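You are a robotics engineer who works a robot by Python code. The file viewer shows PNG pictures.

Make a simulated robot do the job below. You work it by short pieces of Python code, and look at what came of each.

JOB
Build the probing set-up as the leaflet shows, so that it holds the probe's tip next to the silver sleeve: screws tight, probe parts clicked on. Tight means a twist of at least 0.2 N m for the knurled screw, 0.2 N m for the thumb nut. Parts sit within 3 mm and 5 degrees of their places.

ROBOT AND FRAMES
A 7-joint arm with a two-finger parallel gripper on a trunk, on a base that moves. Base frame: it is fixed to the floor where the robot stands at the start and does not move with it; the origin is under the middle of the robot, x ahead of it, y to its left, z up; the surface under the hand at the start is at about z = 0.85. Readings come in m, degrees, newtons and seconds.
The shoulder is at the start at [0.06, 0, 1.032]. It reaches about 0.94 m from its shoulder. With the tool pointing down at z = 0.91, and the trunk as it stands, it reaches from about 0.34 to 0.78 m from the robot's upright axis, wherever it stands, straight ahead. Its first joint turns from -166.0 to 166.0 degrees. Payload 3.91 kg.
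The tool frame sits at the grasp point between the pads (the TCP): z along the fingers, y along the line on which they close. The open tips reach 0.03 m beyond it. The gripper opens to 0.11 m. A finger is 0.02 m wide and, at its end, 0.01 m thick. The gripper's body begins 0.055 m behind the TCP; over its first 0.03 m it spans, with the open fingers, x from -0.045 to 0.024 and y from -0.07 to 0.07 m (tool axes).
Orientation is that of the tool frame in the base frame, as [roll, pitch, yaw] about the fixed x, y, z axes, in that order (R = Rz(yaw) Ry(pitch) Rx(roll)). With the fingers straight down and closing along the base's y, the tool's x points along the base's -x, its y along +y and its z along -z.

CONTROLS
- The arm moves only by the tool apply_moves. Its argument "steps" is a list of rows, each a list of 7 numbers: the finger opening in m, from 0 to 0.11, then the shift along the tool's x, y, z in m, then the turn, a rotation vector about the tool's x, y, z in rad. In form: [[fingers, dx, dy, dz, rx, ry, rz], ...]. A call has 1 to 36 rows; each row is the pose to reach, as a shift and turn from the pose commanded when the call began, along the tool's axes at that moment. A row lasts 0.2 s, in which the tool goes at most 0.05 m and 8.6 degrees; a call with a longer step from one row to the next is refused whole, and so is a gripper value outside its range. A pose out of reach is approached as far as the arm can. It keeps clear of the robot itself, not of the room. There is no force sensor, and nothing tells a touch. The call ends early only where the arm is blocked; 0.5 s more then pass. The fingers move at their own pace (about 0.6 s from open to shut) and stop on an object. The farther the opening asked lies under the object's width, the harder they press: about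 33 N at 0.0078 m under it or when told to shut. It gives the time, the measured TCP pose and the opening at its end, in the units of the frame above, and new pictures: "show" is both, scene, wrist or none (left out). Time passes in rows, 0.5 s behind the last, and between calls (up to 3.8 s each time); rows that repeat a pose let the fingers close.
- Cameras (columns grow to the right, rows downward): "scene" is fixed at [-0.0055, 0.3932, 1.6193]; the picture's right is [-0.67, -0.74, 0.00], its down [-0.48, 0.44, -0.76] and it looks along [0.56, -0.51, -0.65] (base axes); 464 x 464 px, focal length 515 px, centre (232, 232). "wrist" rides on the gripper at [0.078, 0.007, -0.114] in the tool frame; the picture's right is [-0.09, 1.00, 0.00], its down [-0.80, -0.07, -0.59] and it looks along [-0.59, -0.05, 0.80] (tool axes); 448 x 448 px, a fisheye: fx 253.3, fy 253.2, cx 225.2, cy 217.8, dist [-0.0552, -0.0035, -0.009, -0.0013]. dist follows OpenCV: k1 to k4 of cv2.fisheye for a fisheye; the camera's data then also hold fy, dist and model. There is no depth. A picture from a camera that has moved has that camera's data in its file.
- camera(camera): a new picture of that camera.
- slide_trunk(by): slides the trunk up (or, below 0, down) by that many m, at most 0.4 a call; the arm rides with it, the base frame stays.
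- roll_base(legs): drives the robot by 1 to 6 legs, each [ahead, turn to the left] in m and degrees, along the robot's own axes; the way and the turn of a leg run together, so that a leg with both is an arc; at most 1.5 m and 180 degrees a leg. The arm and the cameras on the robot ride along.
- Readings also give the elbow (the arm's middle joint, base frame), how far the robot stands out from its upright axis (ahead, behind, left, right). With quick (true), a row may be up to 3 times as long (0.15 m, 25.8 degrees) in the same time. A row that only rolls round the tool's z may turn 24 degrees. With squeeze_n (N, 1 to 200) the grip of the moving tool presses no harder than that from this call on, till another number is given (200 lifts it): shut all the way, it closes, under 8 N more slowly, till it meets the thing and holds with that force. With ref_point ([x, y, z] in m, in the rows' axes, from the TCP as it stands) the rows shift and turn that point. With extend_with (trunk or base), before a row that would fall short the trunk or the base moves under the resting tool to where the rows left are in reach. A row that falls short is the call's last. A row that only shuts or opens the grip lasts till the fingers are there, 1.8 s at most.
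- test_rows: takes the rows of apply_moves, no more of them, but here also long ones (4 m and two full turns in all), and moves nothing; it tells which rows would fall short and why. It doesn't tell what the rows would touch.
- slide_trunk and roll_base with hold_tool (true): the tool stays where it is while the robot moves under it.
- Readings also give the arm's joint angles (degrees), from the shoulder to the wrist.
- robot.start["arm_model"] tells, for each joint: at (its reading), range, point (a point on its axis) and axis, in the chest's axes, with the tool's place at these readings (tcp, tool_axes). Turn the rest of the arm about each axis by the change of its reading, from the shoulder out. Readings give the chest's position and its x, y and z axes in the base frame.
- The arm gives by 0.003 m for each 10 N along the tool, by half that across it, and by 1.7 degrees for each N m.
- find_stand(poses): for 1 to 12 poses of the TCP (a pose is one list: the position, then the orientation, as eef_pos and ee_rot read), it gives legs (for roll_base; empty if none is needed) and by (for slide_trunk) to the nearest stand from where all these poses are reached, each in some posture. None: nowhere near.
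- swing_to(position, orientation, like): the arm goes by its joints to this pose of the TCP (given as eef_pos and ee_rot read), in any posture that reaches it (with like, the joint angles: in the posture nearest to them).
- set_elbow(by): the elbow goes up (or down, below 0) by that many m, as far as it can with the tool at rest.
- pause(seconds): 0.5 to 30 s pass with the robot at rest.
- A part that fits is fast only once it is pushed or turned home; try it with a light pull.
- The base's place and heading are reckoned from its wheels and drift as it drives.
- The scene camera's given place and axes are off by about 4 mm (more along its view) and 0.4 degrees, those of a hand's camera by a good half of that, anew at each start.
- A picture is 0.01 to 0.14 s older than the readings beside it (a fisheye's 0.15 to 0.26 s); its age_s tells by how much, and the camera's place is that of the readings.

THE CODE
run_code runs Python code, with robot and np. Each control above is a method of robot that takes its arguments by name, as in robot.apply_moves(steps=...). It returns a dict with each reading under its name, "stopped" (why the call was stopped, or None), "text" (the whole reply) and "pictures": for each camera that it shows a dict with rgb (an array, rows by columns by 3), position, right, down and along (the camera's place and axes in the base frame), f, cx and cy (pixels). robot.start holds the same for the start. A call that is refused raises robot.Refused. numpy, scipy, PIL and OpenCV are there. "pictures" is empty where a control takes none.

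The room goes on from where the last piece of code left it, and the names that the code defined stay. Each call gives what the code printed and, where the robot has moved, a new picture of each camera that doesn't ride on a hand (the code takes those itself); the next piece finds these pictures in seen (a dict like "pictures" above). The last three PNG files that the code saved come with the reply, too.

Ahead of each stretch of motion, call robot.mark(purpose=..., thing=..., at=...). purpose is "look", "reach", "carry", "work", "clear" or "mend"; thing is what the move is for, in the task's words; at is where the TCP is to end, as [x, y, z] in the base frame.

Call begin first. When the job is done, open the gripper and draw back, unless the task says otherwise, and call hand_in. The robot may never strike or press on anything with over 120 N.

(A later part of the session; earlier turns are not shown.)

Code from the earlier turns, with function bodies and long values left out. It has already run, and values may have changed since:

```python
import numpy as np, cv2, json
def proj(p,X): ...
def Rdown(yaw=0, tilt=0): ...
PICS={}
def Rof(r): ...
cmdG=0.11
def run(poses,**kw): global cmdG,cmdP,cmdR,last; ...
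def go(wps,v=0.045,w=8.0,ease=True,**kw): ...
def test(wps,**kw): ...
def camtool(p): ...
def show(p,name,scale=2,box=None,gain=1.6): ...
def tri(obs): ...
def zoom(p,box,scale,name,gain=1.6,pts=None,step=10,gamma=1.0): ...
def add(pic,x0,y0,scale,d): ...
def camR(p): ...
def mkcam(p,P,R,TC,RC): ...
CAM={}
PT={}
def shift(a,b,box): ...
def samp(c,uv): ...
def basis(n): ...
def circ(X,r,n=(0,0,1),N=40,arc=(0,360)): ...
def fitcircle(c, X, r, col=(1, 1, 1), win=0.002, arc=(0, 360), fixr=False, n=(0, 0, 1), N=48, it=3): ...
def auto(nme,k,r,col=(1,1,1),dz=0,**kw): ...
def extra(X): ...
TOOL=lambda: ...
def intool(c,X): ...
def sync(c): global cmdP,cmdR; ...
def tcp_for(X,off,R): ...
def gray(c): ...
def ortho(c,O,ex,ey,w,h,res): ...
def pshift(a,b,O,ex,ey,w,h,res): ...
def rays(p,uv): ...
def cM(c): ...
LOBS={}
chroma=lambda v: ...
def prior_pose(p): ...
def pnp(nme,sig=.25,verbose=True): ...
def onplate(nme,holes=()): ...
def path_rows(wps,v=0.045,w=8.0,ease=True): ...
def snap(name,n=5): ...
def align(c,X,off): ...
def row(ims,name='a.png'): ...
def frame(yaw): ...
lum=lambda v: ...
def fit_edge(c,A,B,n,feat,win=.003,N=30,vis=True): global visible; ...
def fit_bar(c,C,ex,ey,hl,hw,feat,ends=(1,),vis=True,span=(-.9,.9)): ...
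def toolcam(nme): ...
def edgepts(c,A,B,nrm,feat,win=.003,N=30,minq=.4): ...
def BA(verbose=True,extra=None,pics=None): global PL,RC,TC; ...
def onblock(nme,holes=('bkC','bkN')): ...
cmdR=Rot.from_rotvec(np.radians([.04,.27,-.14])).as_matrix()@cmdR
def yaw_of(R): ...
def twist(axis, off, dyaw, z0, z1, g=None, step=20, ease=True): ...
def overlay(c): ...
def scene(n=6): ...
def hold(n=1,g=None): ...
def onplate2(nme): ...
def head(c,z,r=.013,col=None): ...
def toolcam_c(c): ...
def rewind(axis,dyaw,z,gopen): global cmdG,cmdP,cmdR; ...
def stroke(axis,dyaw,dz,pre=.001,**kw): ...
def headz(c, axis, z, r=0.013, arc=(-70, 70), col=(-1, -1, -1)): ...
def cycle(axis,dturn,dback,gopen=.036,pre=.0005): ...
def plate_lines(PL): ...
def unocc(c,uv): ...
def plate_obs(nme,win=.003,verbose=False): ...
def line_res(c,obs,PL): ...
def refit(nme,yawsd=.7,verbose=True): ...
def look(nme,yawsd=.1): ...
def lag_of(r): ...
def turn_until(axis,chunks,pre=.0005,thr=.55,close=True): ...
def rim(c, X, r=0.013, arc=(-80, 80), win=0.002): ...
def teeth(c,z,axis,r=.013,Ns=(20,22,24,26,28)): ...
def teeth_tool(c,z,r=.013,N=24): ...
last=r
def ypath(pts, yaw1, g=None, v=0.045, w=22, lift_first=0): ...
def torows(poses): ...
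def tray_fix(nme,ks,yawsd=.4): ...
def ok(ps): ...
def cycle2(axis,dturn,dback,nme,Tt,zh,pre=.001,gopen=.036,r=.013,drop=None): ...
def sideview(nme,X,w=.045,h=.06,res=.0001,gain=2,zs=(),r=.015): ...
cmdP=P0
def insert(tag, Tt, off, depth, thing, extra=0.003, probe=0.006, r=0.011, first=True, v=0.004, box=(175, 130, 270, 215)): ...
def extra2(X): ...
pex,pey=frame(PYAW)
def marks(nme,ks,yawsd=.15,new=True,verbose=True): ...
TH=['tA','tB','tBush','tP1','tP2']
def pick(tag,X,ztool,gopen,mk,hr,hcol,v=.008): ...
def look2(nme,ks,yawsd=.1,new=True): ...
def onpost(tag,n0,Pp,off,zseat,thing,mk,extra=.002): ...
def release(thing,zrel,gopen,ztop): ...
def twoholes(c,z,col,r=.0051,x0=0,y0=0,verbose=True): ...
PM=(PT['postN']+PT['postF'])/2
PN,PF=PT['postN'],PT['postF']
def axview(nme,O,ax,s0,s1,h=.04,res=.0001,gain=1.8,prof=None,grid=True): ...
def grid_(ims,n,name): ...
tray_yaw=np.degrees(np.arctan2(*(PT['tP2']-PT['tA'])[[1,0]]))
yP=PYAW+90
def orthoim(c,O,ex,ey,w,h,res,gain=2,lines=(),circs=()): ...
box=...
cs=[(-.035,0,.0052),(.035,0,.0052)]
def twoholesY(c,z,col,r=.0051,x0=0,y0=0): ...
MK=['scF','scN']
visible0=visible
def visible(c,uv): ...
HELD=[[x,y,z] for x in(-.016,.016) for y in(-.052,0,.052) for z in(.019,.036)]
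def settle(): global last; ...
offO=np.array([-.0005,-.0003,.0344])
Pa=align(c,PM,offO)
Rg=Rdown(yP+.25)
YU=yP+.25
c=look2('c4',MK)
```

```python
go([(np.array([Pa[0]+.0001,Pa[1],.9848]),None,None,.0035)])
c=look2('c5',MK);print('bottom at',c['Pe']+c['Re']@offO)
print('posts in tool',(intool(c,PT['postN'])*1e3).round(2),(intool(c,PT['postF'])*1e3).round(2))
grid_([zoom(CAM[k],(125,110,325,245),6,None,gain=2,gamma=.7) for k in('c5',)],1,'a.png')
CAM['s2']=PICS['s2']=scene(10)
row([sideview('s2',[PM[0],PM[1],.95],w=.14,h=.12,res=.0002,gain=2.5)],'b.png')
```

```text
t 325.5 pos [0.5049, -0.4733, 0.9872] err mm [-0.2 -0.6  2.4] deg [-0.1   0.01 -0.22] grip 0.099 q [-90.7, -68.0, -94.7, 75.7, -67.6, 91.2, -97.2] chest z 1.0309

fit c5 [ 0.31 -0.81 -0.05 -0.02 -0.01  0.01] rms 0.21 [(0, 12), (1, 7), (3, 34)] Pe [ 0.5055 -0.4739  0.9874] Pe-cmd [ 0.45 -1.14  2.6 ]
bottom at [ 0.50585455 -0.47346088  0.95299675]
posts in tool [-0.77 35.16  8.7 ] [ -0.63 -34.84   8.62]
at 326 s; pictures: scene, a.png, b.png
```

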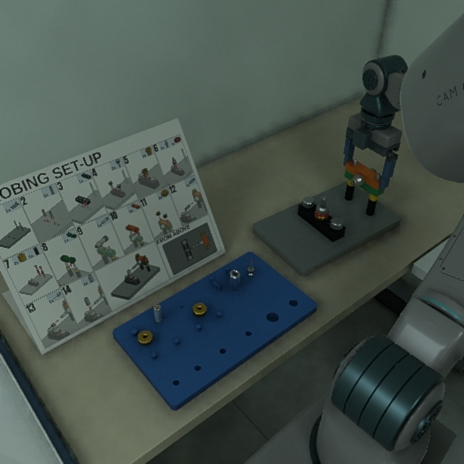

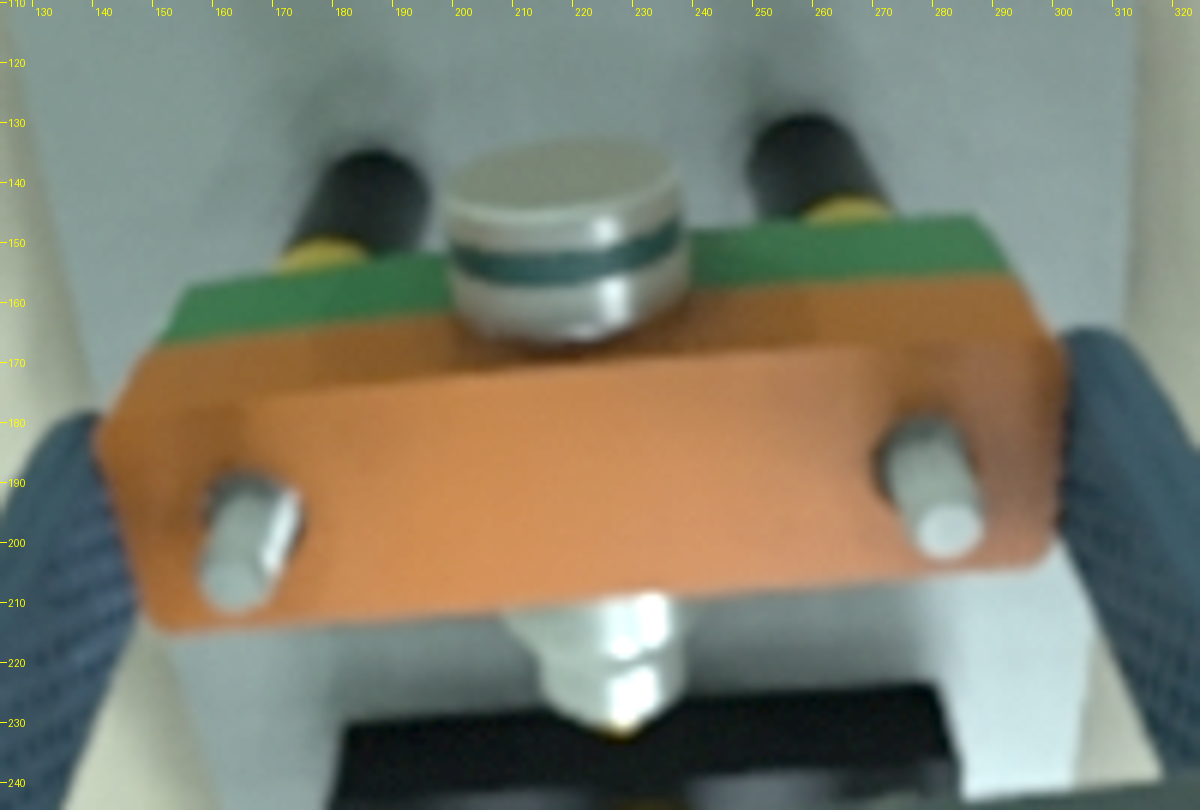

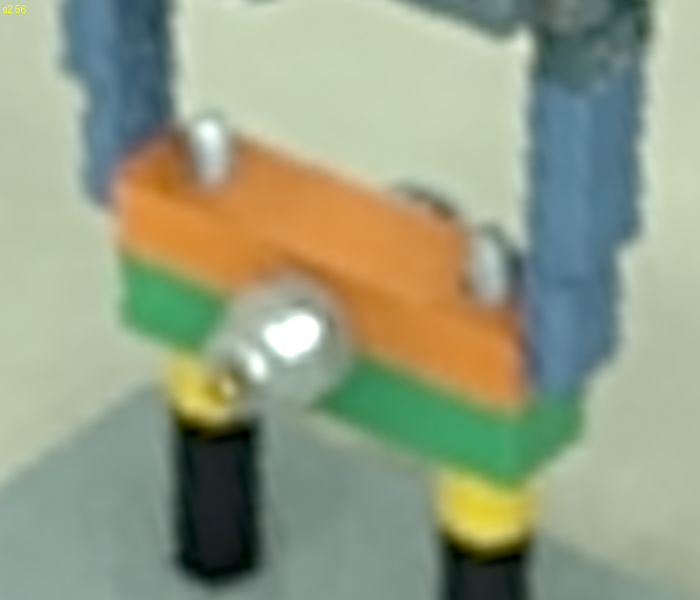

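```python
HELD=None
PT['oTop']=np.array([PM[0],PM[1],.967])
def bestviews(X,n=6,minang=0):
    L=[]
    for k,c_ in CAM.items():
        if not c_.get('model') or k=='t': continue
        d=X-np.array(c_['position'])
        if d@np.array(c_['along'])<=0: continue
        if visible(c_,proj(c_,np.array([X]))).all() and np.degrees(np.arccos(-d[2]/np.linalg.norm(d)))>=minang: L.append((round(float(np.linalg.norm(d)),3),k))
    L.sort();return [l[1] for l in L[:n]]
for nm,f in(('nut1','a.png'),('nut2','b.png')):
    X=PT[nm]-[0,0,.005];ks=bestviews(X,8);print(nm,ks)
    grid_([sideview(k,X,w=.04,h=.04,res=.00012,zs=[(.8794,.013),(.8644,.009)] if i%2 else ()) for i,k in enumerate(ks)],4,f)
X=PT['ext']-[0,0,.017];ks=bestviews(X,8);print(ks)
grid_([sideview(k,X,w=.04,h=.055,res=.00012) for k in ks],4,'c.png')
```

```text
nut1 ['Y2', 'N2', 'N3', 'J2', 'Y1', 'N1', 'J1', 'R2']
nut2 ['Y2', 'Y1', 'T2', 'V2', 'V1', 'T1', 'B1', 'N2']
['Y2', 'Y1', 'R1', 'J2', 'J1', 'N1', 'B1', 'A2']
at 326 s; pictures: a.png, b.png, c.png
```

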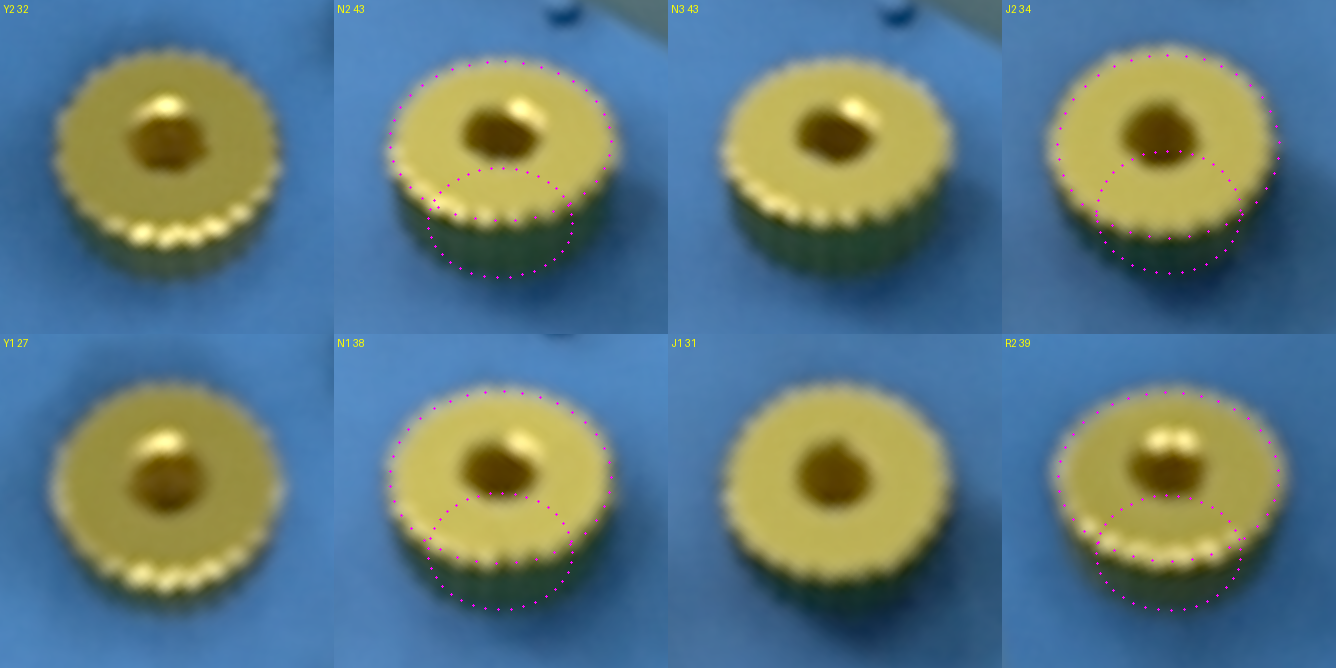

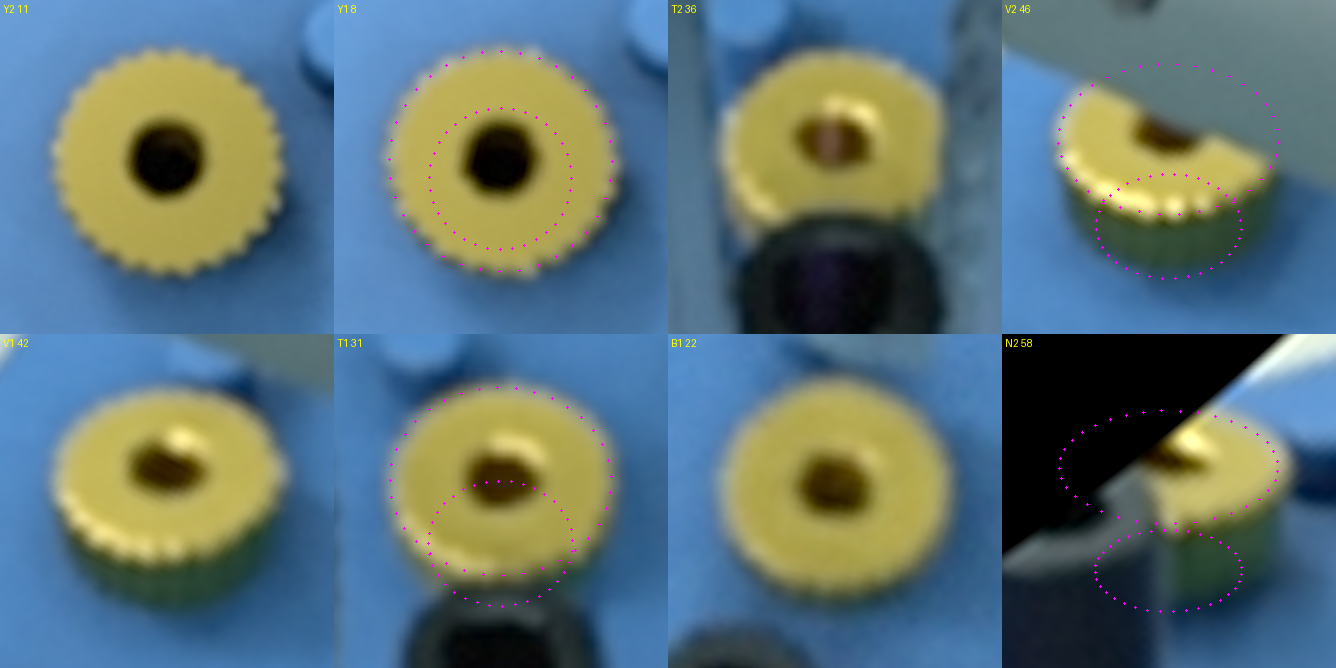

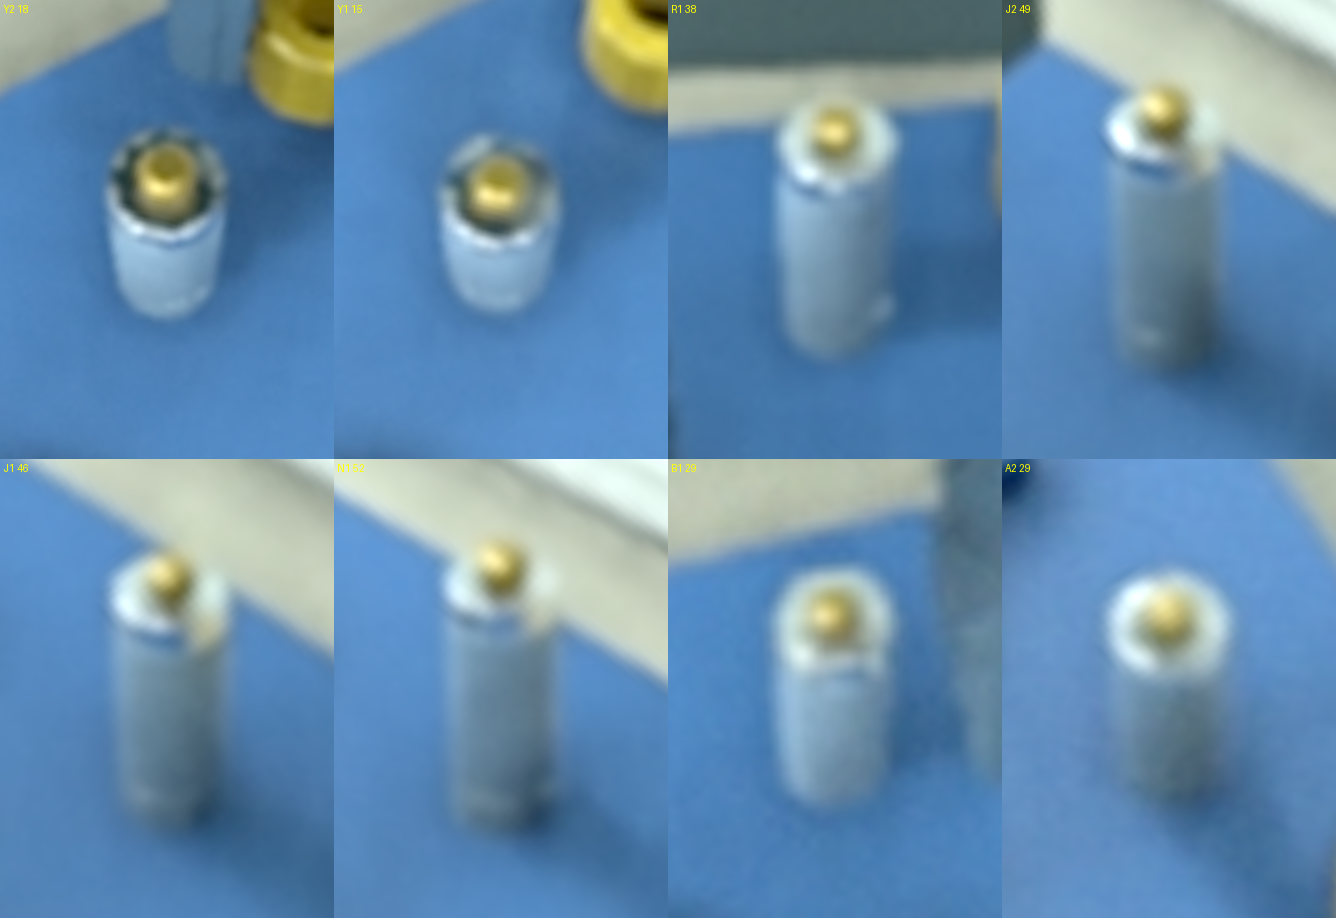

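```python
print([ (j['range']) for j in robot.start['arm_model']['joints']] if 'joints' in robot.start['arm_model'] else robot.start['arm_model'])
def ypath2(pts,yaw1,g=None,v=.045,w=8.3,lift_first=0,gfrom=0):
    # as ypath, with a softer end so that the last picture is not taken in motion
    y0=yaw_of(cmdR);y0+=360*round((YU-y0)/360)
    P=np.array([cmdP]+[np.array(p,float) for p in pts]);s=np.r_[0,np.cumsum(np.linalg.norm(np.diff(P,axis=0),axis=1))]
    m=max(s[-1]/v,abs(yaw1-y0)/w/(1-lift_first));wt=[.5]+[1.]*max(0,int(np.ceil(m-1.3)))+[.6,.2,.02];ts=np.cumsum(wt)/sum(wt)
    out=[]
    for t in ts:
        p=np.array([np.interp(t*s[-1],s,P[:,k]) for k in range(3)]);u=np.clip((t-lift_first)/(1-lift_first),0,1)
        out.append((p,Rdown(y0+(yaw1-y0)*u),cmdG if (g is None or t<gfrom) else g))
    return out
release('orange clamp',.9875,.11,1.003)
X=PT['nut1']
ps=ypath2([(cmdP[0]+.004,cmdP[1]+.035,1.02),(X[0],X[1]-.10,0.99),(X[0],X[1]-.012,0.937),(X[0],X[1],0.922)],tray_yaw,g=.037,v=.044,gfrom=.2)
if ok(ps):
    robot.mark(purpose='reach',thing='thumb nut',at=[float(X[0]),float(X[1]),0.899])
    run(ps);YU=tray_yaw
    c=marks('d1',TH+['nut1','nut2']);show(c,'a.png',2);print(intool(c,X)*1e3)
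```

```text
{'at': [24.86, 10.11, -48.98, 105.81, 8.24, 67.72, -76.54], 'range': [[-164.0, 164.0], [-84.0, 118.0], [-147.0, 147.0], [2.0, 147.0], [-164.0, 164.0], [-115.0, 115.0], [-172.0, 172.0]], 'point': [[0.06, 0.0, -0.1599], [0.06, 0.0, 0.0001], [0.0782, -0.0084, 0.1123], [0.1307, -0.0642, 0.3698], [0.1634, -0.1775, 0.362], [0.2147, -0.3917, 0.2718], [0.2147, -0.3917, 0.2018]], 'axis': [[0.0, 0.0, -1.0], [0.4205, 0.9073, 0.0], [0.1593, -0.0738, 0.9845], [0.9499, 0.2832, -0.1325], [0.2155, -0.8999, -0.379], [0.9725, 0.2328, 0.0001], [0.0001, -0.0001, -1.0]], 'slides': [False, False, False, False, False, False, False], 'tcp': [0.2147, -0.3917, 0.0668], 'tool_axes': [[-1.0, -0.0001, -0.0001], [-0.0001, 1.0, -0.0001], [0.0001, -0.0001, -1.0]]}
t 326.8 pos [0.5039, -0.4726, 1.0027] err mm [-1.2  0.1 -0.3] deg [-0.1   0.01 -0.12] grip 0.1102 q [-90.8, -66.8, -94.0, 74.7, -66.7, 92.5, -97.8] chest z 1.0308
t 330.2 pos [0.506, 0.013, 0.9219] err mm [ 0.1  0.5 -0.1] deg [ 0.2  -0.11 -0.04] grip 0.0368 q [-118.3, -52.9, -94.3, 129.1, -61.6, 64.5, -28.0] chest z 1.0327
fit d1 ['tA', 'tB', 'tBush', 'nut1'] [-0.17 -0.81 -0.02 -0.    0.01 -0.03] rms 0.48 Pe [0.5054 0.0126 0.9221] Pe-cmd [-0.51  0.08  0.06]
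[ 0.19001608 -0.42093893 42.67016229]
at 330 s; pictures: scene, a.png
```

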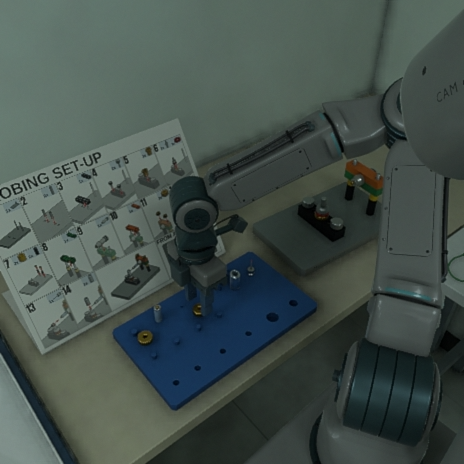

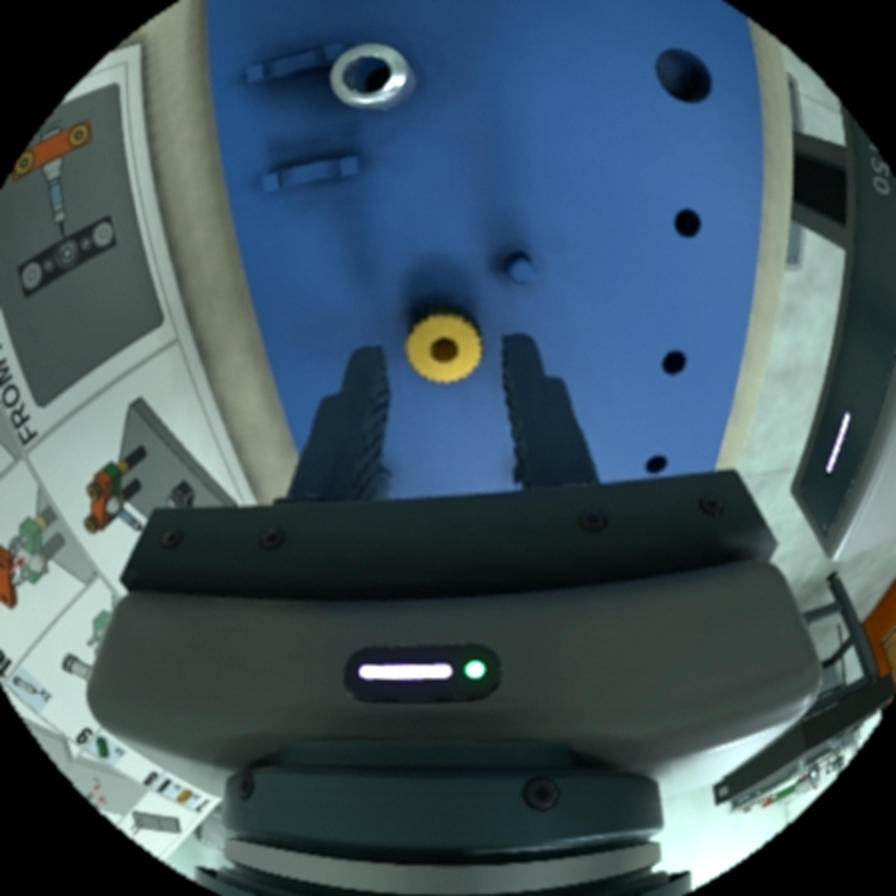

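```python
c,it=pick('d',PT['nut1'],.0195,.037,TH,.0132,(-1,-1,1),v=.007)
t=toolcam('d2');print('bore',[np.round(np.array(a)*1e3,2) for a in fitcircle(t,[0,0,it[2]],.0045,(1,1,0))])
row([zoom(c,(180,140,270,230),7,None,gain=2,gamma=.7),sideview('d1',PT['sleeve2']-[0,0,.01],w=.05,h=.05,res=.0001)])
print([ (N,teeth_tool(c,it[2],.0132,N)[1:]) for N in(20,22,24,26,28,30)])
```

```text
t 331.4 pos [0.5065, 0.0128, 0.8979] err mm [ 0.3  0.2 -0.9] deg [ 0.19 -0.21 -0.04] grip 0.0368 q [-120.0, -54.8, -97.6, 129.9, -65.3, 62.9, -26.0] chest z 1.0331
t 332.0 pos [0.5066, 0.0128, 0.8976] err mm [ 0.4  0.2 -1.2] deg [ 0.19 -0.21 -0.04] grip 0.0252 q [-120.0, -54.8, -97.6, 129.9, -65.4, 62.9, -25.9] chest z 1.0331
fit d2 ['tA', 'tB', 'tBush'] [-0.5  -0.04  0.95  0.    0.02 -0.  ] rms 0.37 Pe [0.5063 0.0124 0.8993] Pe-cmd [ 0.08 -0.2   0.47]
in tool [-0.04  0.42 19.91] (array([-0.54, -0.41, 19.91]), np.float64(25.76), 0.16)
bore [array([-0.86, -0.38, 19.91]), np.float64(4.91), np.float64(0.07)]
[(20, (np.float64(1.2), np.float64(1.4))), (22, (np.float64(5.3), np.float64(0.9))), (24, (np.float64(9.0), np.float64(1.4))), (26, (np.float64(8.6), np.float64(1.8))), (28, (np.float64(4.7), np.float64(2.1))), (30, (np.float64(1.1), np.float64(2.0)))]
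at 332 s; pictures: scene, a.png
```

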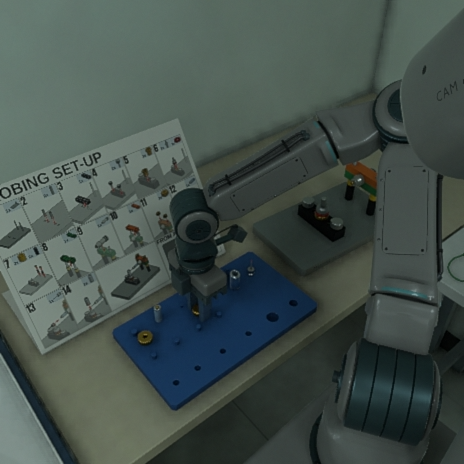

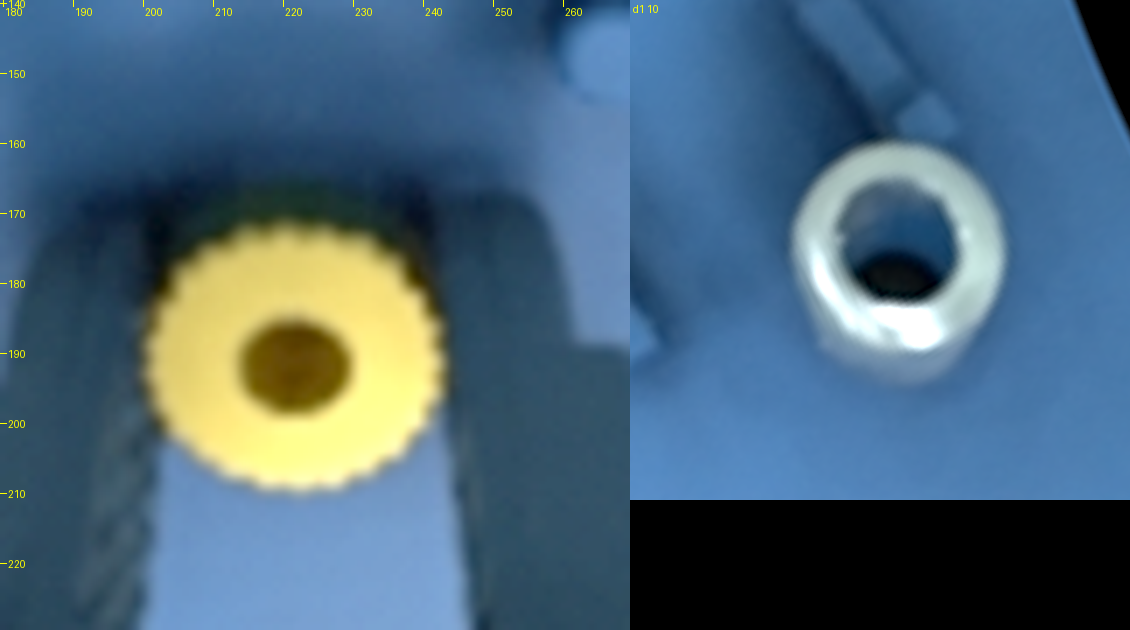

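```python
def boxpts(C,hx,hy,z0,z1): return [np.array([C[0],C[1],z])+sx*hx*pex+sy*hy*pey for sx in(-1,0,1) for sy in(-1,1) for z in(z0,z1)]
WOCC=[boxpts(PM,.051,.015,.932,.968),boxpts(PM+.007*pey,.013,.038,.939,.966),boxpts(PN,.011,.011,.87,.985),boxpts(PF,.011,.011,.87,.985)]
USEW=True
def visible(c,uv):
    o=visible0(c,uv);hs=[]
    if HELD is not None: hs.append(proj(TOOL(),np.array(HELD)))
    if USEW and 'Pe' in c and np.linalg.norm(c['Pe'])>.1:
        for B in WOCC:
            B=np.array(B)
            if ((B-c['position'])@np.array(c['along'])>0.01).all(): hs.append(proj(c,B))
    for h in hs:
        hull=cv2.convexHull(h.astype(np.float32))
        o&=np.array([cv2.pointPolygonTest(hull,(float(a),float(b)),True)<-3 for a,b in uv])
    return o
offN=np.array([-.0006,-.0003,.0349]);yN=152
Ph=PF+[0,0,.004]-Rdown(yN)@offN
ps=ypath2([(cmdP[0],cmdP[1]-.002,0.935),(cmdP[0]+.005,cmdP[1]-.07,0.99),(Ph[0],Ph[1]+.05,1.028),(Ph[0],Ph[1]+.006,1.026),Ph],yN,v=.042,lift_first=.08)
if ok(ps):
    robot.mark(purpose='carry',thing='thumb nut',at=list(map(float,Ph)))
    run(ps);YU=yN
    c=look2('d3',MK);show(c,'a.png',2);print(head(c,.0199,.0132,(-1,-1,1)),'post in tool',(intool(c,PF)*1e3).round(2))
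    grid_([orthoim(c,PT['oTop'],pex,-pey,.13,.08,.0001,lines=box,circs=cs)],1,'b.png')
```

```text
t 335.6 pos [0.5419, -0.479, 1.0172] err mm [ 1.3 -0.9 -0.4] deg [ 0.14  0.26 -0.  ] grip 0.0252 q [-97.9, -69.2, -92.1, 64.7, -70.3, 97.2, -168.4] chest z 1.0332
scF [-0.7 -0. ] 25.8 0.15  | 
fit d3 [ 0.75 -0.97 -0.27 -0.04 -0.01 -0.03] rms 0.19 [(0, 40), (2, 25), (3, 37)] Pe [ 0.5423 -0.48    1.0166] Pe-cmd [ 1.72 -1.87 -1.02]
(array([-0.59, -0.48, 19.9 ]), np.float64(25.45), 0.13) post in tool [-2.83 -1.2  37.89]
at 336 s; pictures: scene, a.png, b.png
```

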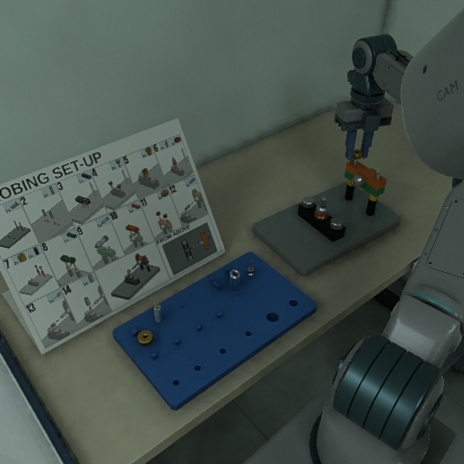

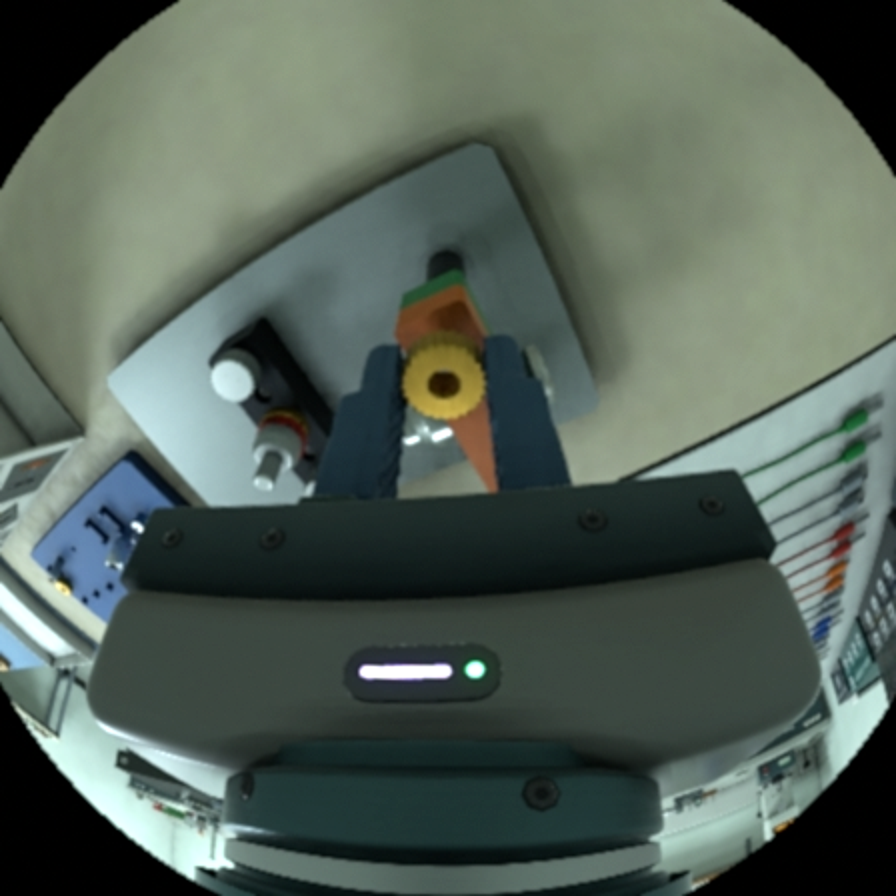

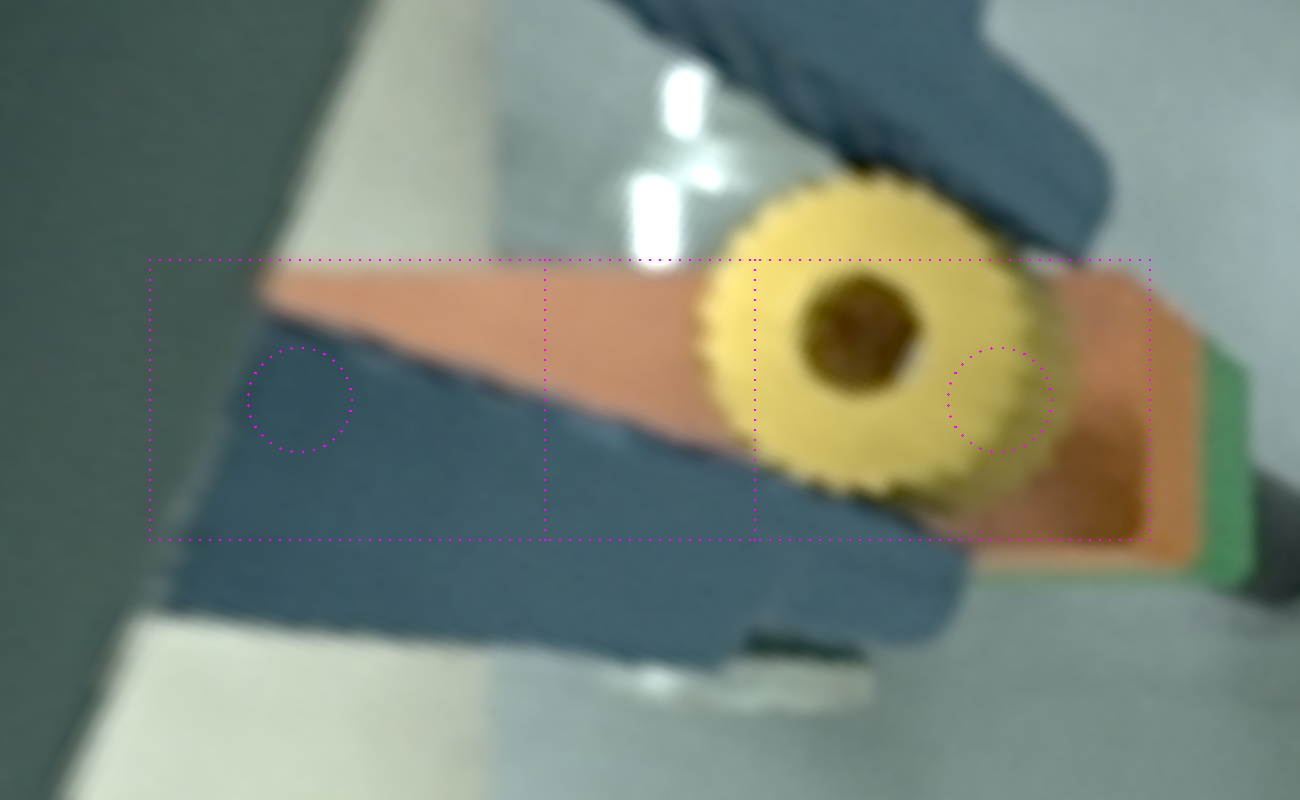

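```python
offN=np.array([-.0006,-.0004,.0349])
go([(align(c,PF+[0,0,.002],offN),None,None,.004)])
c=look2('d4',MK);h=intool(c,PF)-offN;print('post - nut',(h*1e3).round(2))
Pa=align(c,PF,offN)
robot.mark(purpose='work',thing='thumb nut',at=[float(PF[0]),float(PF[1]),1.002])
go([(Pa+[0,0,.001],None,None),(Pa-[0,0,.005],None,None,.002)],ease=False)
c=look2('d5',MK);h=intool(c,PF)-offN;print('post - nut',(h*1e3).round(2),head(c,.0199,.0132,(-1,-1,1)))
row([zoom(CAM[k],(180,125,270,225),6,None,gain=2,gamma=.7) for k in('d4','d5')])
```

```text
t 336.0 pos [0.5404, -0.4781, 1.0161] err mm [ 1.4 -1.7 -0.6] deg [ 0.09  0.18 -0.  ] grip 0.0252 q [-97.6, -69.2, -92.0, 65.4, -70.2, 97.1, -168.1] chest z 1.0332
scF [-0.8 -0.1] 25.7 0.12  | 
fit d4 [ 1.04 -1.59 -0.11 -0.04 -0.01 -0.1 ] rms 0.21 [(0, 40), (2, 25), (3, 37)] Pe [ 0.5408 -0.4799  1.0163] Pe-cmd [ 1.85 -3.53 -0.39]
post - nut [-0.91 -1.41  2.63]
t 337.0 pos [0.539, -0.4761, 1.0133] err mm [ 0.2 -1.4  4.3] deg [-0.45  0.01 -0.3 ] grip 0.0252 q [-96.9, -69.2, -92.0, 66.9, -70.5, 96.2, -167.2] chest z 1.0341
scF [-0.6 -0.1] 25.7 0.13  | 
fit d5 [-0.01 -0.53  0.53  0.    0.01 -0.02] rms 0.21 [(0, 40), (1, 4), (2, 24), (3, 38)] Pe [ 0.5393 -0.4768  1.0137] Pe-cmd [ 0.45 -2.15  4.65]
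post - nut [1.63 0.37 0.04] (array([-0.59, -0.45, 19.9 ]), np.float64(25.5), 0.14)
at 337 s; pictures: scene, a.png
```

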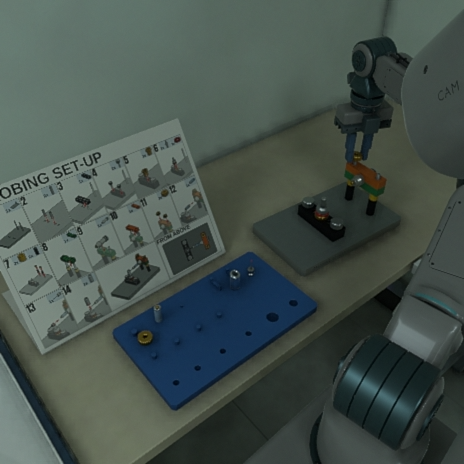

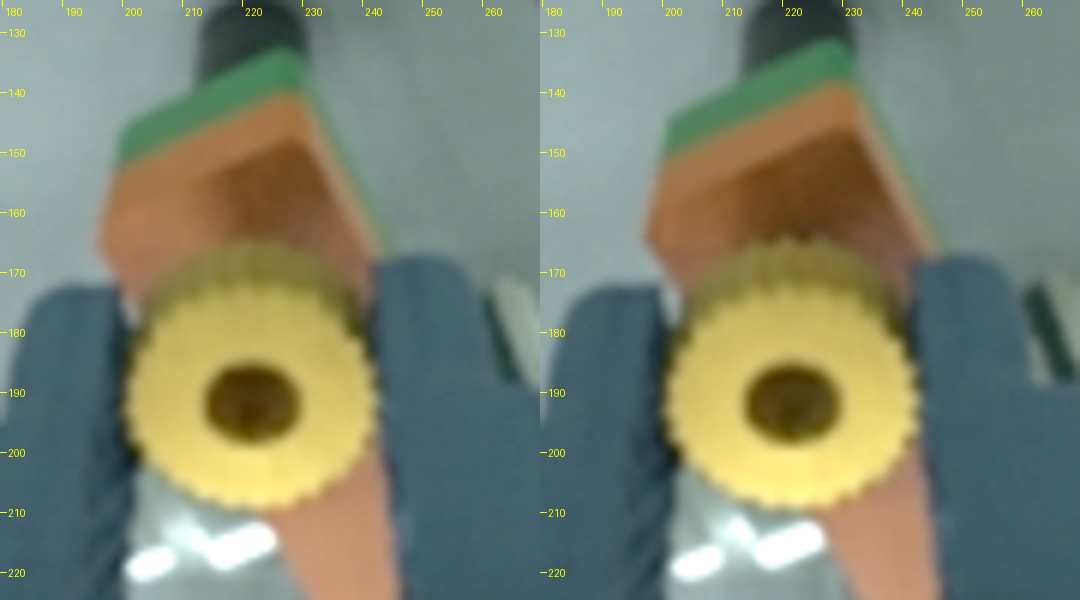

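```python
robot.mark(purpose='mend',thing='thumb nut',at=[float(PF[0]),float(PF[1]),1.012])
sh=c['Re']@np.array([h[0],h[1],0]);print(sh)
P1=np.array([cmdP[0]+sh[0],cmdP[1]+sh[1],1.0155])
go([(np.array([*cmdP[:2],1.0145]),None,None),(P1,None,None)],ease=False)
c=look2('d6',MK);h=intool(c,PF)-offN;print('post - nut',(h*1e3).round(2))
```

```text
[ 1.26126756e-03 -1.10499296e-03  7.97023561e-06]
t 337.7 pos [0.5397, -0.4755, 1.0144] err mm [-0.4  0.3 -1.1] deg [ 0.05  0.31 -0.2 ] grip 0.025 q [-97.4, -69.2, -92.0, 66.1, -70.1, 96.8, -167.6] chest z 1.0339
scF [-0.7 -0.1] 25.7 0.13  | 
fit d6 [ 0.54 -1.59 -0.1  -0.04 -0.   -0.05] rms 0.19 [(0, 40), (2, 25), (3, 38)] Pe [ 0.5399 -0.4773  1.014 ] Pe-cmd [-0.17 -1.46 -1.53]
post - nut [1.13 0.48 0.33]
at 338 s; pictures: scene
```

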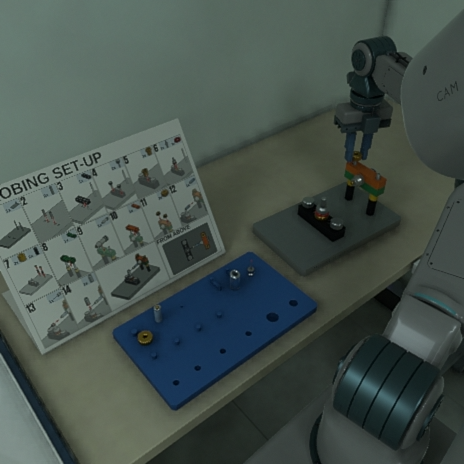

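```python
sh=c['Re']@np.array([h[0],h[1],0])*.7
P1=np.array([cmdP[0]+sh[0],cmdP[1]+sh[1],1.0152])
robot.mark(purpose='work',thing='thumb nut',at=[float(PF[0]),float(PF[1]),1.008])
go([(P1,None,None),(P1-[0,0,.0052],None,None,.002)],ease=False)
c=look2('d7',MK);h=intool(c,PF)-offN;print('post - nut',(h*1e3).round(2),head(c,.0199,.0132,(-1,-1,1)))
```

```text
t 338.8 pos [0.5399, -0.4758, 1.0084] err mm [-0.7  0.7 -1.6] deg [ 0.1  0.4 -0.3] grip 0.025 q [-97.4, -69.5, -92.4, 66.3, -70.4, 96.5, -167.5] chest z 1.0339
scF [-0.5 -0.8] 25.6 0.14  | 
fit d7 [ 0.76 -1.78  1.5  -0.01 -0.01 -0.02] rms 0.23 [(0, 40), (2, 24), (3, 38)] Pe [ 0.5403 -0.478   1.0107] Pe-cmd [-0.31 -1.55  0.68]
post - nut [ 0.5  -0.04 -2.96] (array([-0.62, -0.48, 19.9 ]), np.float64(25.39), 0.12)
at 339 s; pictures: scene
```

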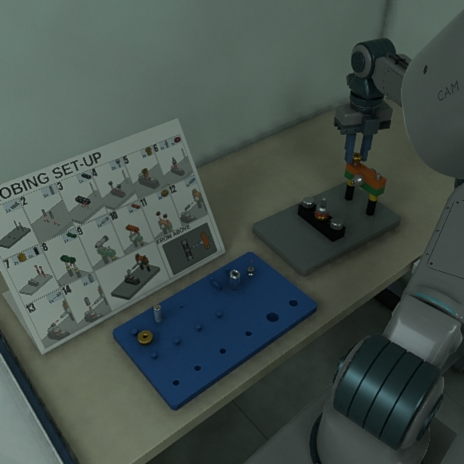

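```python
go([(cmdP+[.0002,-.0002,-.004],None,None,.002)])
c=look2('d8',MK);h=intool(c,PF)-offN;print('post - nut',(h*1e3).round(2),head(c,.0199,.0132,(-1,-1,1)))
row([zoom(CAM[k],(180,125,270,225),5,None,gain=2,gamma=.7) for k in('d6','d7','d8')])
```

```text
t 339.5 pos [0.5406, -0.4764, 1.0067] err mm [-0.2  0.3  0.7] deg [ 0.06  0.54 -0.1 ] grip 0.025 q [-97.4, -69.7, -92.5, 66.2, -70.5, 96.4, -167.6] chest z 1.034
scF [-0.6 -0.4] 25.7 0.13  | 
fit d8 [ 0.81 -1.49  0.44 -0.02 -0.01 -0.08] rms 0.22 [(0, 40), (2, 23), (3, 37)] Pe [ 0.5401 -0.4783  1.0073] Pe-cmd [-0.71 -1.63  1.31]
post - nut [ 0.55 -0.37 -6.32] (array([-0.55, -0.4 , 19.9 ]), np.float64(25.57), 0.12)
at 340 s; pictures: scene, a.png
```

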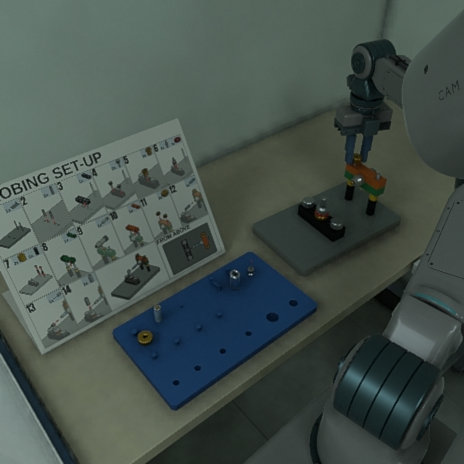

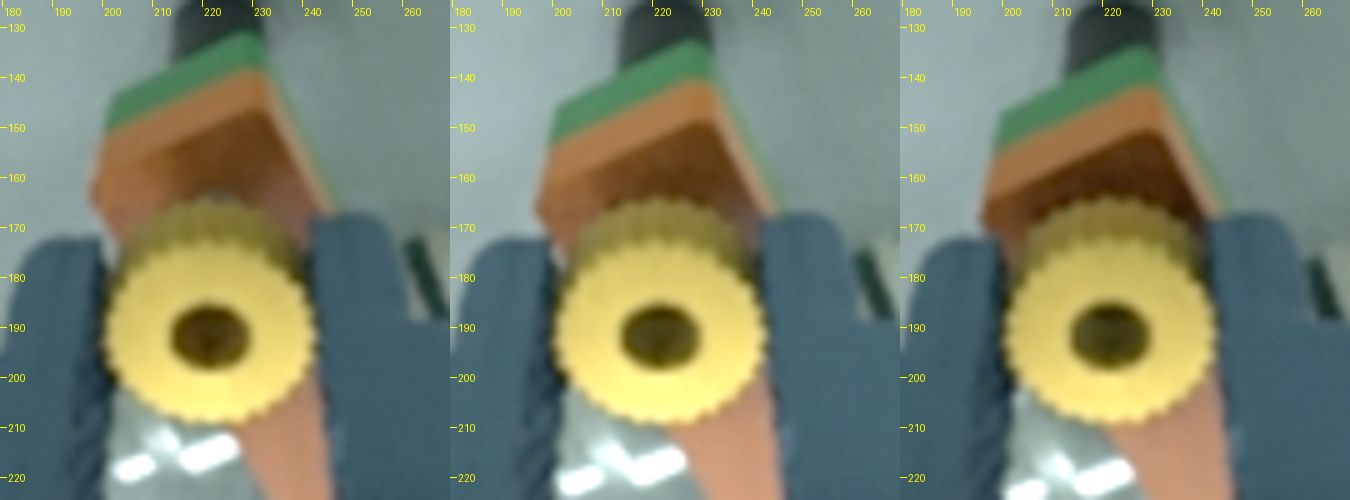

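```python
for k,c_ in CAM.items():
    if k in PICS and 'cP' in PICS[k] and 'Pe' in c_ and c_['Pe'][1]<-.3 and k[0] in 'IKMOQSUXZabcd':
        p=PICS[k];print(k,round(yaw_of(p['cR'])),'J7',p['q'][6],'J2',p['q'][1],((c_['Pe']-p['cP'])*1e3).round(1),'read',((p['P']-p['cP'])*1e3).round(1),'g',p['g'])
```

```text
I1 88 J7 -142.0 J2 36.6 [-0.6 -0.3 -0.4] read [ 0.  -0.6  0.5] g 0.0246
I2 88 J7 -142.1 J2 37.6 [ 0.7 -1.4 -1.1] read [ 1.2 -0.2 -1.5] g 0.0246
I3 88 J7 -142.3 J2 37.9 [ 0.6 -0.5 -0.5] read [ 0.3 -0.7 -0.5] g 0.0246
I4 88 J7 -142.8 J2 39.4 [ 0.5 -1.   2.3] read [1.7 1.1 0.4] g 0.0246
I5 148 J7 129.0 J2 67.5 [-0.6 -0.3  1.3] read [-0.7  0.6  1.4] g 0.0245
I5b 148 J7 129.0 J2 67.5 [-1.  -0.1  1.8] read [-0.7  0.6  1.4] g 0.0245
I5c 148 J7 129.0 J2 67.5 [ 0.1 -0.3  1.1] read [-0.7  0.6  1.4] g 0.0245
I6 53 J7 -112.8 J2 41.5 [ 0.2 -0.8 -0.9] read [ 0.   0.2 -2.1] g 0.0356
I7 163 J7 114.7 J2 66.9 [-1.3 -1.1  0.4] read [-1.  -0.6  1.6] g 0.0245
I8 53 J7 -113.4 J2 41.8 [-0.7 -0.7 -0.5] read [-0.1  0.4 -0.6] g 0.0356
I9 100 J7 -155.3 J2 40.1 [ 1.2  0.  -1.7] read [-0.4  0.2 -1.7] g 0.0359
I10 120 J7 155.3 J2 71.7 [ 0.3 -1.2 -0.1] read [-0.7 -0.6  0.1] g 0.0247
I11 112 J7 162.6 J2 72.6 [ 0.2 -1.7 -0.3] read [-0.6 -0.8  0.1] g 0.0247
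I12 177 J7 100.4 J2 66.2 [-0.4 -0.1 -0.4] read [-0.1 -0.1 -0.1] g 0.0336
I13a 155 J7 121.5 J2 68.7 [ 1.  -1.7 -0.9] read [ 0.9 -1.1 -0.7] g 0.0244
I13b 132 J7 143.2 J2 70.7 [ 0.4 -2.  -0.5] read [ 0.7 -1.1 -0.7] g 0.0244
I14 132 J7 143.3 J2 70.7 [ 0.5 -1.4 -0.3] read [ 0.7 -1.1 -0.7] g 0.0244
I15 132 J7 143.4 J2 70.7 [ 1.8 -0.3 -1.1] read [ 1.3  1.  -0.9] g 0.0422
K1 95 J7 -103.4 J2 -43.2 [-0.1 -1.3 -0.2] read [ 0.7 -0.7 -0.7] g 0.0243
K2 95 J7 -102.3 J2 -44.1 [-0.2 -1.7 -1.2] read [ 0.4 -0.3 -2. ] g 0.0243
K3 95 J7 -101.8 J2 -44.6 [-0.8 -0.3 -3.3] read [ 0.7 -1.5 -1.7] g 0.0243
K4 95 J7 -100.6 J2 -46.4 [-2.   1.6 -1.8] read [-1.4  0.6  1. ] g 0.0242
K5 155 J7 -147.2 J2 -70.0 [-0.1 -1.4 -0.8] read [-0.4  0.  -0.7] g 0.0362
K6 155 J7 -147.5 J2 -68.6 [ 0.7 -1.6 -1. ] read [-0.4 -0.8 -0.2] g 0.0363
K7 155 J7 -146.7 J2 -70.5 [ 1.3 -1.6 -1.3] read [ 0.   0.1 -0.2] g 0.0363
K8 155 J7 -146.8 J2 -69.9 [ 0.9 -0.7 -1.1] read [-0.1  1.9 -2. ] g 0.0362
K9 155 J7 -147.6 J2 -67.9 [ 1.1 -1.2 -0.7] read [1.4 0.1 0.1] g 0.0362
M1 -7 J7 -4.4 J2 -42.3 [ 0.2  0.2 -0.9] read [ 1.  -0.3 -0.4] g 0.0289
M2 -7 J7 -3.6 J2 -43.4 [ 0.4 -0.3 -1.5] read [ 0.7  0.8 -2.6] g 0.0289
M3 -7 J7 -3.1 J2 -43.7 [ 0.4 -0.1 -0. ] read [ 1.1  0.1 -0.7] g 0.0289
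M4 -7 J7 -2.0 J2 -45.0 [ 0.7 -0.1  4.2] read [ 1.7 -0.1  3.9] g 0.0289
M5 -7 J7 -2.0 J2 -45.1 [ 0.6 -0.1  6.7] read [ 1.8 -0.1  6.7] g 0.0289
M6 -7 J7 -4.5 J2 -42.3 [-0.4 -1.  -1.2] read [-0.5 -0.3 -1.5] g 0.0437
O1 -7 J7 -3.1 J2 -44.2 [-1.1  0.3 -0.4] read [-0.  -0.4 -0.6] g 0.0281
O2 -7 J7 -3.3 J2 -44.4 [-0.8 -1.5  0.6] read [ 0.1 -1.   0. ] g 0.0281
O3 -7 J7 -3.1 J2 -44.3 [-0.2 -2.1  3.1] read [ 0.3 -1.8  3. ] g 0.0281
O4 -7 J7 -2.9 J2 -44.2 [-0.  -1.7 -0.2] read [ 2.  -0.3  0.1] g 0.0281
O5 -7 J7 -2.9 J2 -44.1 [ 1.  -0.7 -0.3] read [ 0.6 -0.5 -0.4] g 0.0281
O6 -7 J7 -3.1 J2 -44.1 [ 0.9  0.2 -0.1] read [ 0.7  0.1 -0.3] g 0.0281
O7 -7 J7 -4.5 J2 -42.0 [-0.3 -0.2 -0.8] read [ 0.  -0.5 -0.5] g 0.0441
Q1 -7 J7 -6.6 J2 -39.4 [-1.   1.1 -0.5] read [-0.5  0.6 -0.6] g 0.0109
Q2 -7 J7 -5.8 J2 -40.6 [ 0.3  0.2 -1.1] read [ 0.5  0.1 -1. ] g 0.0109
Q3 -7 J7 -5.4 J2 -40.9 [ 0.2  0.  -1.7] read [-0.5  1.  -1.6] g 0.0109
Q4 -7 J7 -4.9 J2 -41.3 [ 0.5 -0.1 -1.7] read [ 1.2  0.6 -2.6] g 0.0109
Q5 -7 J7 -4.0 J2 -42.8 [ 0.6 -0.1  5.6] read [1.  0.8 6.6] g 0.0109
S1 -7 J7 -21.2 J2 -51.2 [2.8 1.2 1.2] read [ 1.1 -0.2 -1. ] g 0.0189
S2 -7 J7 -20.6 J2 -51.7 [0.2 0.1 1.4] read [-0.3 -0.4  0.4] g 0.0189
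S3 -7 J7 -19.9 J2 -52.2 [ 0.5 -0.4  1.1] read [-0.6  1.   0.1] g 0.0189
S4 -7 J7 -16.6 J2 -57.6 [ 0.3 -1.3  2.9] read [1.7 0.3 3.9] g 0.0189
U1 -7 J7 -17.4 J2 -49.8 [ 0.4 -0.  -0.9] read [-0.4 -0.  -1.4] g 0.0186
U2 -7 J7 -16.9 J2 -50.3 [ 0.3 -0.7 -0.8] read [-0.5 -1.2 -1.8] g 0.0186
U3 -7 J7 -12.4 J2 -56.6 [ 0.4 -0.2  2.1] read [-0.7  0.2  1.7] g 0.0186
X1 -7 J7 -16.8 J2 -55.6 [ 0.3  0.2 -0.1] read [ 0.7 -0.9 -0. ] g 0.0184
X2 -7 J7 -16.3 J2 -56.1 [-0.1 -0.   0.4] read [ 0.6 -0.2 -0.9] g 0.0184
X3 -7 J7 -14.5 J2 -59.1 [ 0.3 -0.9  2.2] read [ 0.6 -0.3  1.9] g 0.0184
Z1 -7 J7 -14.9 J2 -52.8 [ 0.3  0.4 -0.1] read [-1.4 -0.5 -0.7] g 0.0183
Z2 -7 J7 -14.5 J2 -53.4 [0.6 0.2 0.2] read [0.3 0.1 0. ] g 0.0183
Z3 -7 J7 -12.1 J2 -57.0 [0.2 0.3 1.9] read [1.4 0.2 2.2] g 0.0183
Z4 -7 J7 -14.5 J2 -52.9 [0.2 1.8 1. ] read [-0.6  1.7  2.2] g 0.0403
a1 -95 J7 64.3 J2 -47.5 [ 1.3  0.1 -1.3] read [ 0.3 -1.7 -1.9] g 0.0422
a2 -96 J7 66.0 J2 -49.5 [ 1.5  0.2 -0.4] read [ 0.5  0.  -1. ] g 0.0274
a3 -7 J7 -12.8 J2 -57.1 [-0.2  0.3 -0.3] read [ 0.8  1.8 -0.8] g 0.0275
a4 -7 J7 -12.9 J2 -57.8 [ 0.4 -0.1 -0.1] read [ 0.6  0.6 -0.7] g 0.0275
a5 -7 J7 -12.3 J2 -58.7 [-0.1 -0.4 -0.3] read [ 0.5  0.3 -0.8] g 0.0275
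a6 -7 J7 -11.4 J2 -60.1 [-0.3 -0.1  5.5] read [0.8 1.  5.4] g 0.0275
b3 83 J7 -93.4 J2 -67.3 [ 0.6 -1.7 -1.5] read [ 2.  -1.1 -1.4] g 0.024
b4 83 J7 -92.9 J2 -67.8 [ 0.3 -1.4  0.3] read [ 0.2 -1.1 -0.6] g 0.024
b5 83 J7 -92.8 J2 -68.1 [ 0.2 -1.5 -0.1] read [ 1.5 -1.6 -0.4] g 0.024
b6 83 J7 -92.7 J2 -68.1 [-0.1 -1.3  2.1] read [ 1.5 -1.5  1.7] g 0.024
c1 -8 J7 -9.0 J2 -76.3 [ 0.1 -0.2 -1. ] read [-0.3  0.1 -0.9] g 0.1099
c2 -8 J7 -8.3 J2 -77.8 [ 0.1 -0.5  0.2] read [ 0.1 -0.7  0. ] g 0.099
c3 83 J7 -98.3 J2 -65.2 [ 0.1 -0.8  1. ] read [0.2 0.3 0.7] g 0.099
c4 83 J7 -97.8 J2 -66.8 [ 0.2 -1.2  0.2] read [-0.5  0.8 -0.6] g 0.099
c5 83 J7 -97.2 J2 -68.0 [ 0.4 -1.1  2.6] read [-0.2 -0.6  2.4] g 0.099
d3 152 J7 -168.4 J2 -69.2 [ 1.7 -1.9 -1. ] read [ 1.3 -0.9 -0.4] g 0.0252
d4 152 J7 -168.1 J2 -69.2 [ 1.9 -3.5 -0.4] read [ 1.4 -1.7 -0.6] g 0.0252
d5 152 J7 -167.2 J2 -69.2 [ 0.4 -2.1  4.7] read [ 0.2 -1.4  4.3] g 0.0252
d6 152 J7 -167.6 J2 -69.2 [-0.2 -1.5 -1.5] read [-0.4  0.3 -1.1] g 0.025
d7 152 J7 -167.5 J2 -69.5 [-0.3 -1.6  0.7] read [-0.7  0.7 -1.6] g 0.025
d8 152 J7 -167.6 J2 -69.7 [-0.7 -1.6  1.3] read [-0.2  0.3  0.7] g 0.025
at 340 s; pictures: none, as the robot has not moved
```

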